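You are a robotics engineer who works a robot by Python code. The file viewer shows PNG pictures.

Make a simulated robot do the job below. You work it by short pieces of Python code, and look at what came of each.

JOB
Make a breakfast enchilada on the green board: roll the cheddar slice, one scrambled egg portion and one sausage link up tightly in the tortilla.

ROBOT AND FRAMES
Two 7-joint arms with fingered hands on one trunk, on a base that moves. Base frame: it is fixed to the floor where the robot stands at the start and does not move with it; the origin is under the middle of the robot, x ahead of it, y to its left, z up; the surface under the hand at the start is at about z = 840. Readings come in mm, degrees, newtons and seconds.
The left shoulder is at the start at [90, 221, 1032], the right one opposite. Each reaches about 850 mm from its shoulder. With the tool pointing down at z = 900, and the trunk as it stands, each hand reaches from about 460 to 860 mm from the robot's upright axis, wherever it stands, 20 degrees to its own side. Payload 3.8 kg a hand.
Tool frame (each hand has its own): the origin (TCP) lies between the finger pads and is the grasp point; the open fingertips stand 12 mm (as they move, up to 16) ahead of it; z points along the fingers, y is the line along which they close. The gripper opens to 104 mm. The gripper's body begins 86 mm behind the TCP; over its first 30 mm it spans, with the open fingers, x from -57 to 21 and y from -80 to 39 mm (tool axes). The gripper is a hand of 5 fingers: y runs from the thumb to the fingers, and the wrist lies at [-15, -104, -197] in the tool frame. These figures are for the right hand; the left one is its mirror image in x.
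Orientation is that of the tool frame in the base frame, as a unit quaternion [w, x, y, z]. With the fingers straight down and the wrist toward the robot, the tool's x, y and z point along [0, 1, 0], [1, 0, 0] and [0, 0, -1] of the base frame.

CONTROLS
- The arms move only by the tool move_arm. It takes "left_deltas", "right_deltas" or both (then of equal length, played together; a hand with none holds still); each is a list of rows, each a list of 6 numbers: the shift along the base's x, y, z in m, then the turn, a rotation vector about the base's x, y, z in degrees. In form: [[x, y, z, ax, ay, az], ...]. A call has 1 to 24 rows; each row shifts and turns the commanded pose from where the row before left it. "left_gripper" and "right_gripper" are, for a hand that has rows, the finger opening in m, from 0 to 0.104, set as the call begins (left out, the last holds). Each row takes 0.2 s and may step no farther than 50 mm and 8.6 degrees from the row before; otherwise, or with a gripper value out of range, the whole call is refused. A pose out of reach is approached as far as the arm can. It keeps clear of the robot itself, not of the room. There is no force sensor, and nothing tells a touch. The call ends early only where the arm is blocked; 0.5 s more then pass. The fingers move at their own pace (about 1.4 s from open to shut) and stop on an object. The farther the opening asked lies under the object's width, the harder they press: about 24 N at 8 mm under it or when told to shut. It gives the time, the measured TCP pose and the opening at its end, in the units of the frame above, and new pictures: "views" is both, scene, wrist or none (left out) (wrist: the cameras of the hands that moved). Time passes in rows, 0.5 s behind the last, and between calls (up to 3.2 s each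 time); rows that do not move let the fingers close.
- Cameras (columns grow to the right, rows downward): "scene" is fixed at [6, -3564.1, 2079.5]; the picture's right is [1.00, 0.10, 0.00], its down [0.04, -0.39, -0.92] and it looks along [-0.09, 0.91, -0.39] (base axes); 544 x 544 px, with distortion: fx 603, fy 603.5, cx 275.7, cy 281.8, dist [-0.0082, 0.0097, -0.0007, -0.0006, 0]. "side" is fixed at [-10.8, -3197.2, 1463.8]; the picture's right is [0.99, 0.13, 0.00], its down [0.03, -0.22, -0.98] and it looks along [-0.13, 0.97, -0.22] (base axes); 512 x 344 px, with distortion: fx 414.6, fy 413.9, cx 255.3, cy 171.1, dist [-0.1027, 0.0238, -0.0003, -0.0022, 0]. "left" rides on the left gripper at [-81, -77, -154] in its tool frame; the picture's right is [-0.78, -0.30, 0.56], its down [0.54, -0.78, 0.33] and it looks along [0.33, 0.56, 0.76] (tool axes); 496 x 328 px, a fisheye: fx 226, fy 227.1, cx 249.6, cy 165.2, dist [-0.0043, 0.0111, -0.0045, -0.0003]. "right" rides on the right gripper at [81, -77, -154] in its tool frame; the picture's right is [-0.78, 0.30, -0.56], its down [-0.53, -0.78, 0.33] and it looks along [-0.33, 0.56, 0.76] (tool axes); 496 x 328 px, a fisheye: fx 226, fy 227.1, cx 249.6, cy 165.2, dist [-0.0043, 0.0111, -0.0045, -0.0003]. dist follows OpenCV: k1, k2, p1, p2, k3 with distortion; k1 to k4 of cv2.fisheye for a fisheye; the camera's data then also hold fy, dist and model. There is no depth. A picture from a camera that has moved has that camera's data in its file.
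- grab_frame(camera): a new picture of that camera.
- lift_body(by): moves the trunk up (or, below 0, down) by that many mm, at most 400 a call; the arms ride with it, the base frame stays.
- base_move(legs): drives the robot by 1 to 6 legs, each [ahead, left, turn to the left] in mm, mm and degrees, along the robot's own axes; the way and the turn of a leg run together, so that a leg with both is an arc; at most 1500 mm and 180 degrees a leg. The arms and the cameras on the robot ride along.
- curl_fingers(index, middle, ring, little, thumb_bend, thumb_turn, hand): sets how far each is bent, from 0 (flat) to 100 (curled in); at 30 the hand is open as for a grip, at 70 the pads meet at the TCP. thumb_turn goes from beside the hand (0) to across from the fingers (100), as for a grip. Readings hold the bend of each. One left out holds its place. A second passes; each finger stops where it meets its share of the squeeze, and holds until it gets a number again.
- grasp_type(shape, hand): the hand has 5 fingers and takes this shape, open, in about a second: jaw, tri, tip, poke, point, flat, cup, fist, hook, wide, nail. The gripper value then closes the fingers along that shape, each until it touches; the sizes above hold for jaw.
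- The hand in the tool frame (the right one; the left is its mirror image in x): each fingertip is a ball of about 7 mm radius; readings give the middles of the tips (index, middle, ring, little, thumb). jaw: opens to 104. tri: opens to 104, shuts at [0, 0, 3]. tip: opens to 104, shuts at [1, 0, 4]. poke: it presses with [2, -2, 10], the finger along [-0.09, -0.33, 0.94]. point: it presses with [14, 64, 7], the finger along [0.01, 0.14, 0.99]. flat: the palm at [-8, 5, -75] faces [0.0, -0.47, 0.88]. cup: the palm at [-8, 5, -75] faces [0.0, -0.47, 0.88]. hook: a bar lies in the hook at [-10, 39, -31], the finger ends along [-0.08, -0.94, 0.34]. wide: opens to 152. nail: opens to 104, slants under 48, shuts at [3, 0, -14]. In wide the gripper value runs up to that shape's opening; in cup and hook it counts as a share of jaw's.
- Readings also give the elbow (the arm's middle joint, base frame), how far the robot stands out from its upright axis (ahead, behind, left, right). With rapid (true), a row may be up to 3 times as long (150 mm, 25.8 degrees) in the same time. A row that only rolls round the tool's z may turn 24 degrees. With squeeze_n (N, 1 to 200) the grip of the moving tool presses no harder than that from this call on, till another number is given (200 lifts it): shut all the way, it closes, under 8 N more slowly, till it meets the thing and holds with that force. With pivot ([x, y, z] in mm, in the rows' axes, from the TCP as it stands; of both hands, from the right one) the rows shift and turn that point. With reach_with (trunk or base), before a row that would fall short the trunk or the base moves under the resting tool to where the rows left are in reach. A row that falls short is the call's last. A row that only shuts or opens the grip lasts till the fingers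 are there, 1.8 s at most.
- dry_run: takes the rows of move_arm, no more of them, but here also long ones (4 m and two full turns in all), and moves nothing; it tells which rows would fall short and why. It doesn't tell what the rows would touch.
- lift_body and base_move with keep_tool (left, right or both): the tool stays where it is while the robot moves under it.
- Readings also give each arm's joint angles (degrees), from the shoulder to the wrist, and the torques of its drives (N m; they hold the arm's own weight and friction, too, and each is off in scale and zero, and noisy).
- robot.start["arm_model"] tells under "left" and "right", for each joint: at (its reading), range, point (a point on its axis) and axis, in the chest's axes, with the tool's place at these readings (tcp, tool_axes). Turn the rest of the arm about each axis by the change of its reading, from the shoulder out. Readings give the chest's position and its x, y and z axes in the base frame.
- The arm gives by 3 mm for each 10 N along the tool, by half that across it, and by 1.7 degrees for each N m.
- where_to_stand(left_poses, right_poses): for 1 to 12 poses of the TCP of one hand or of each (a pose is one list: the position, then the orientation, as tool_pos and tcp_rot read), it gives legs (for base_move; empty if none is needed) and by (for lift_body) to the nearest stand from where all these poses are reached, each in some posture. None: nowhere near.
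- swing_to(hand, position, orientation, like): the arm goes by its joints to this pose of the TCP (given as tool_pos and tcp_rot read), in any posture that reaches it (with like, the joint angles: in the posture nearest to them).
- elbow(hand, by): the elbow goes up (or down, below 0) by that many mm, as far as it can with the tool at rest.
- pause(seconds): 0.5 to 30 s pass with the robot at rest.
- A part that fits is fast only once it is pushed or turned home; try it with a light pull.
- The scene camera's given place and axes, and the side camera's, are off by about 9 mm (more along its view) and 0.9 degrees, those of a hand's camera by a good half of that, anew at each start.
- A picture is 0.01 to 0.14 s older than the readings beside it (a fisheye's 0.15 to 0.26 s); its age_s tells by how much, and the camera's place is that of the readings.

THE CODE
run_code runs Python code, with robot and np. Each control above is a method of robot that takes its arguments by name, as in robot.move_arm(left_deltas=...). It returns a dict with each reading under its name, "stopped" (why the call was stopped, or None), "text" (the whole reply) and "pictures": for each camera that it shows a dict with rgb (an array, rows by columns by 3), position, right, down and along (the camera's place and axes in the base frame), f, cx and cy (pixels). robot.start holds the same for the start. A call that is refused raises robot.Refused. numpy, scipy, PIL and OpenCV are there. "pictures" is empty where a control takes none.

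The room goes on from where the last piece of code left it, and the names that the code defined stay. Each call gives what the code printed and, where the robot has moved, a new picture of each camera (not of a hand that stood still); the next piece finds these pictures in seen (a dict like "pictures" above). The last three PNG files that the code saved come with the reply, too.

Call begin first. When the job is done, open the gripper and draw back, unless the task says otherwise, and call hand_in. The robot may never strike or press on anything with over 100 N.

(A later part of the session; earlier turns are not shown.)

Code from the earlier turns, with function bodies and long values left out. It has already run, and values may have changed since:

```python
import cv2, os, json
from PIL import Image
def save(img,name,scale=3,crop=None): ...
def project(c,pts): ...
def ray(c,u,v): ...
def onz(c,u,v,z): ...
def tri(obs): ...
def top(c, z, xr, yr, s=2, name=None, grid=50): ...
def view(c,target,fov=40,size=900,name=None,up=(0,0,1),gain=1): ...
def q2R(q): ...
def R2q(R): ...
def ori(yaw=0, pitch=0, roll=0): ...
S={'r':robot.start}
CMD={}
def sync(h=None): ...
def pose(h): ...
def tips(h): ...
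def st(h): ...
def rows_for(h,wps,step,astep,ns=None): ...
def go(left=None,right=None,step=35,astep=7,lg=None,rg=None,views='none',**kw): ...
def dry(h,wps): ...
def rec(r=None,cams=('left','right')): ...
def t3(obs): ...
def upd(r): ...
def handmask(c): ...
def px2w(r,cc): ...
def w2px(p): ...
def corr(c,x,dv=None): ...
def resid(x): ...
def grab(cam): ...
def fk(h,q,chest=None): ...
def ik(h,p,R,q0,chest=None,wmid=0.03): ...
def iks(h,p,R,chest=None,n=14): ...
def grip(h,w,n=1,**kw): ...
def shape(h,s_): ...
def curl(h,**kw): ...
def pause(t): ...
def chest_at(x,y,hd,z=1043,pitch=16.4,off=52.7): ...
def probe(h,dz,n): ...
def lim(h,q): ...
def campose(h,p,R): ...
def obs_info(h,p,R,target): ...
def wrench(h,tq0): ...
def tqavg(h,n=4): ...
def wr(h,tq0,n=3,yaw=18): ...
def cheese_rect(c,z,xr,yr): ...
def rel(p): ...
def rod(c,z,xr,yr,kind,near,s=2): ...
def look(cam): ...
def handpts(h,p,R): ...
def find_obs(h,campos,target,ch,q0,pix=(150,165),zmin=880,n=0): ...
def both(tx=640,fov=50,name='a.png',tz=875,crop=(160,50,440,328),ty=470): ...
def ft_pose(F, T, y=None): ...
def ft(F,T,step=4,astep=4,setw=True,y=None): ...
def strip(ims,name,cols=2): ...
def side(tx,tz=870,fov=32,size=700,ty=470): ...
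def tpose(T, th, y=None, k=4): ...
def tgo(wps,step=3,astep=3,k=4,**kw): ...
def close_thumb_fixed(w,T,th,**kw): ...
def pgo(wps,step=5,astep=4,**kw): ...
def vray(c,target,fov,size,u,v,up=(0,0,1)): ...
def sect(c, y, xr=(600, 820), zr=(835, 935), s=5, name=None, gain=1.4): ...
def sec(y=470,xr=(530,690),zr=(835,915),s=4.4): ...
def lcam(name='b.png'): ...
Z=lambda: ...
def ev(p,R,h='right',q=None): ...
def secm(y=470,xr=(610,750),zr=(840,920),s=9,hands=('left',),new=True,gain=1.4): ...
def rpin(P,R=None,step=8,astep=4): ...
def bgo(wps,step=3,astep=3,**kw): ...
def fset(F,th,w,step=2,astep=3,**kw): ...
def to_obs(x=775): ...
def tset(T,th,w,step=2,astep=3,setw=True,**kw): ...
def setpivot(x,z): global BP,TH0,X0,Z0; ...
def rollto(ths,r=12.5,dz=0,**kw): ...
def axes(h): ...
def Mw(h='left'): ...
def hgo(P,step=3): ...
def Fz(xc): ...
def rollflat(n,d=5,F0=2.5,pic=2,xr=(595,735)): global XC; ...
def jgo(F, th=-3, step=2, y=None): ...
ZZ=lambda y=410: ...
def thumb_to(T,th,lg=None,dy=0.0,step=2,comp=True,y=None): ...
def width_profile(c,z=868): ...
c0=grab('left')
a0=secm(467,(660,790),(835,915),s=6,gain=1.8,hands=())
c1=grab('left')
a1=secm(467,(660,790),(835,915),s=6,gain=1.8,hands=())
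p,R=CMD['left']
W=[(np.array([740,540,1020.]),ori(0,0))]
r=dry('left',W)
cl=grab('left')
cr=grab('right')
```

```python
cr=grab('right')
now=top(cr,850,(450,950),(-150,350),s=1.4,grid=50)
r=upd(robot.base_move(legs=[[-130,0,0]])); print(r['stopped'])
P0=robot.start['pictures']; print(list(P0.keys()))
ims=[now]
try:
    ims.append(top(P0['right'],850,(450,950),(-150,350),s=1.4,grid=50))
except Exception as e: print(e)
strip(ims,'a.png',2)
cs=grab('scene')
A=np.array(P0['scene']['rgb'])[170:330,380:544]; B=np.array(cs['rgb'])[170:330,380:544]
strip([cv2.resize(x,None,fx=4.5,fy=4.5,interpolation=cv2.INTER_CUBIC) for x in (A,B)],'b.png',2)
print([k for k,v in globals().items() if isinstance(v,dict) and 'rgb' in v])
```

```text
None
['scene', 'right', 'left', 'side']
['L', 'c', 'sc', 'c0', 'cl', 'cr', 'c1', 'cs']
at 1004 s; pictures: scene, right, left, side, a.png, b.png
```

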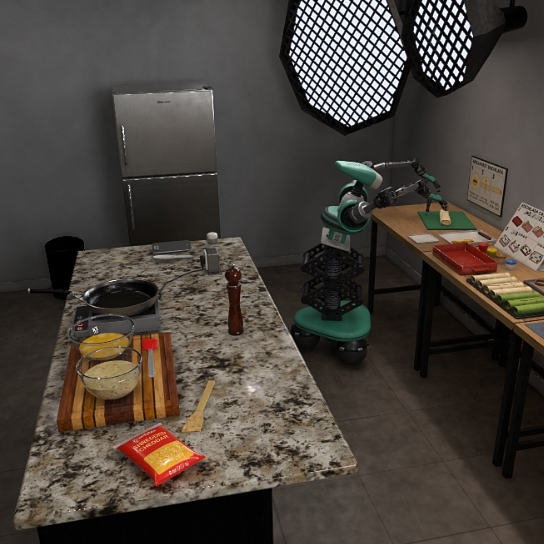

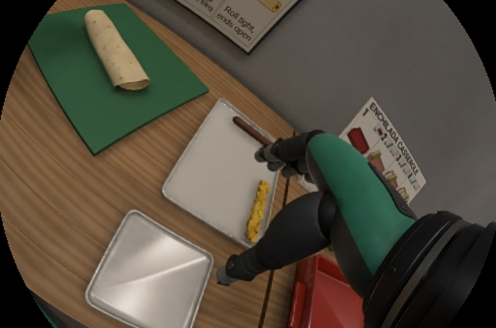

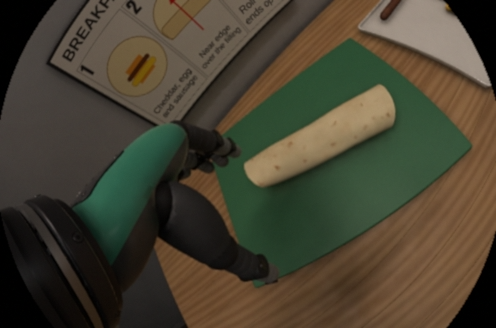

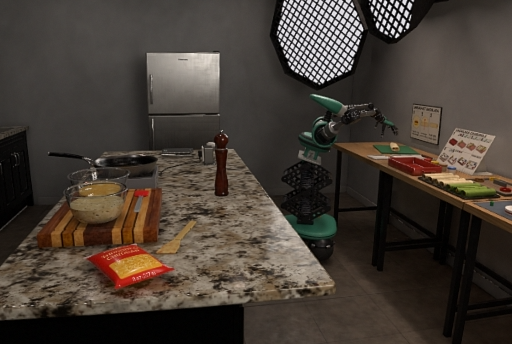

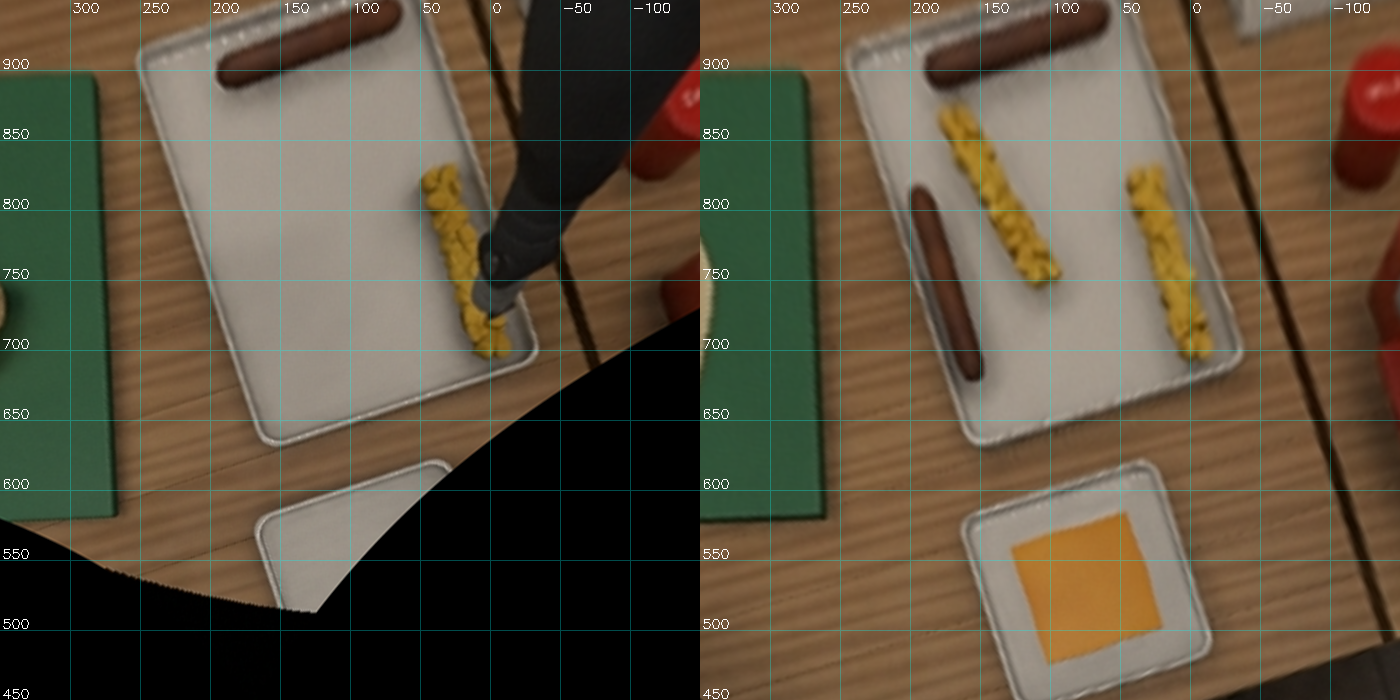

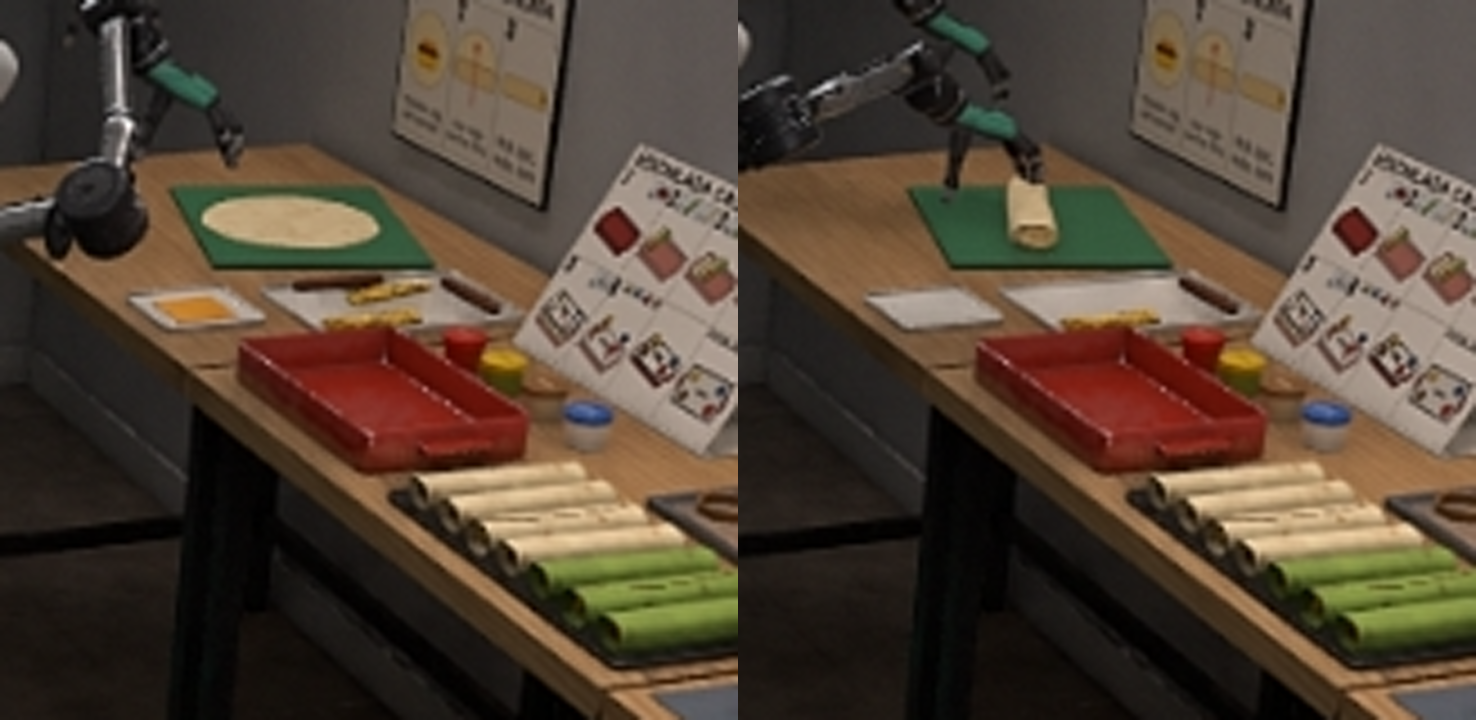

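Request:
hand_in()

```text
Handed in.
```

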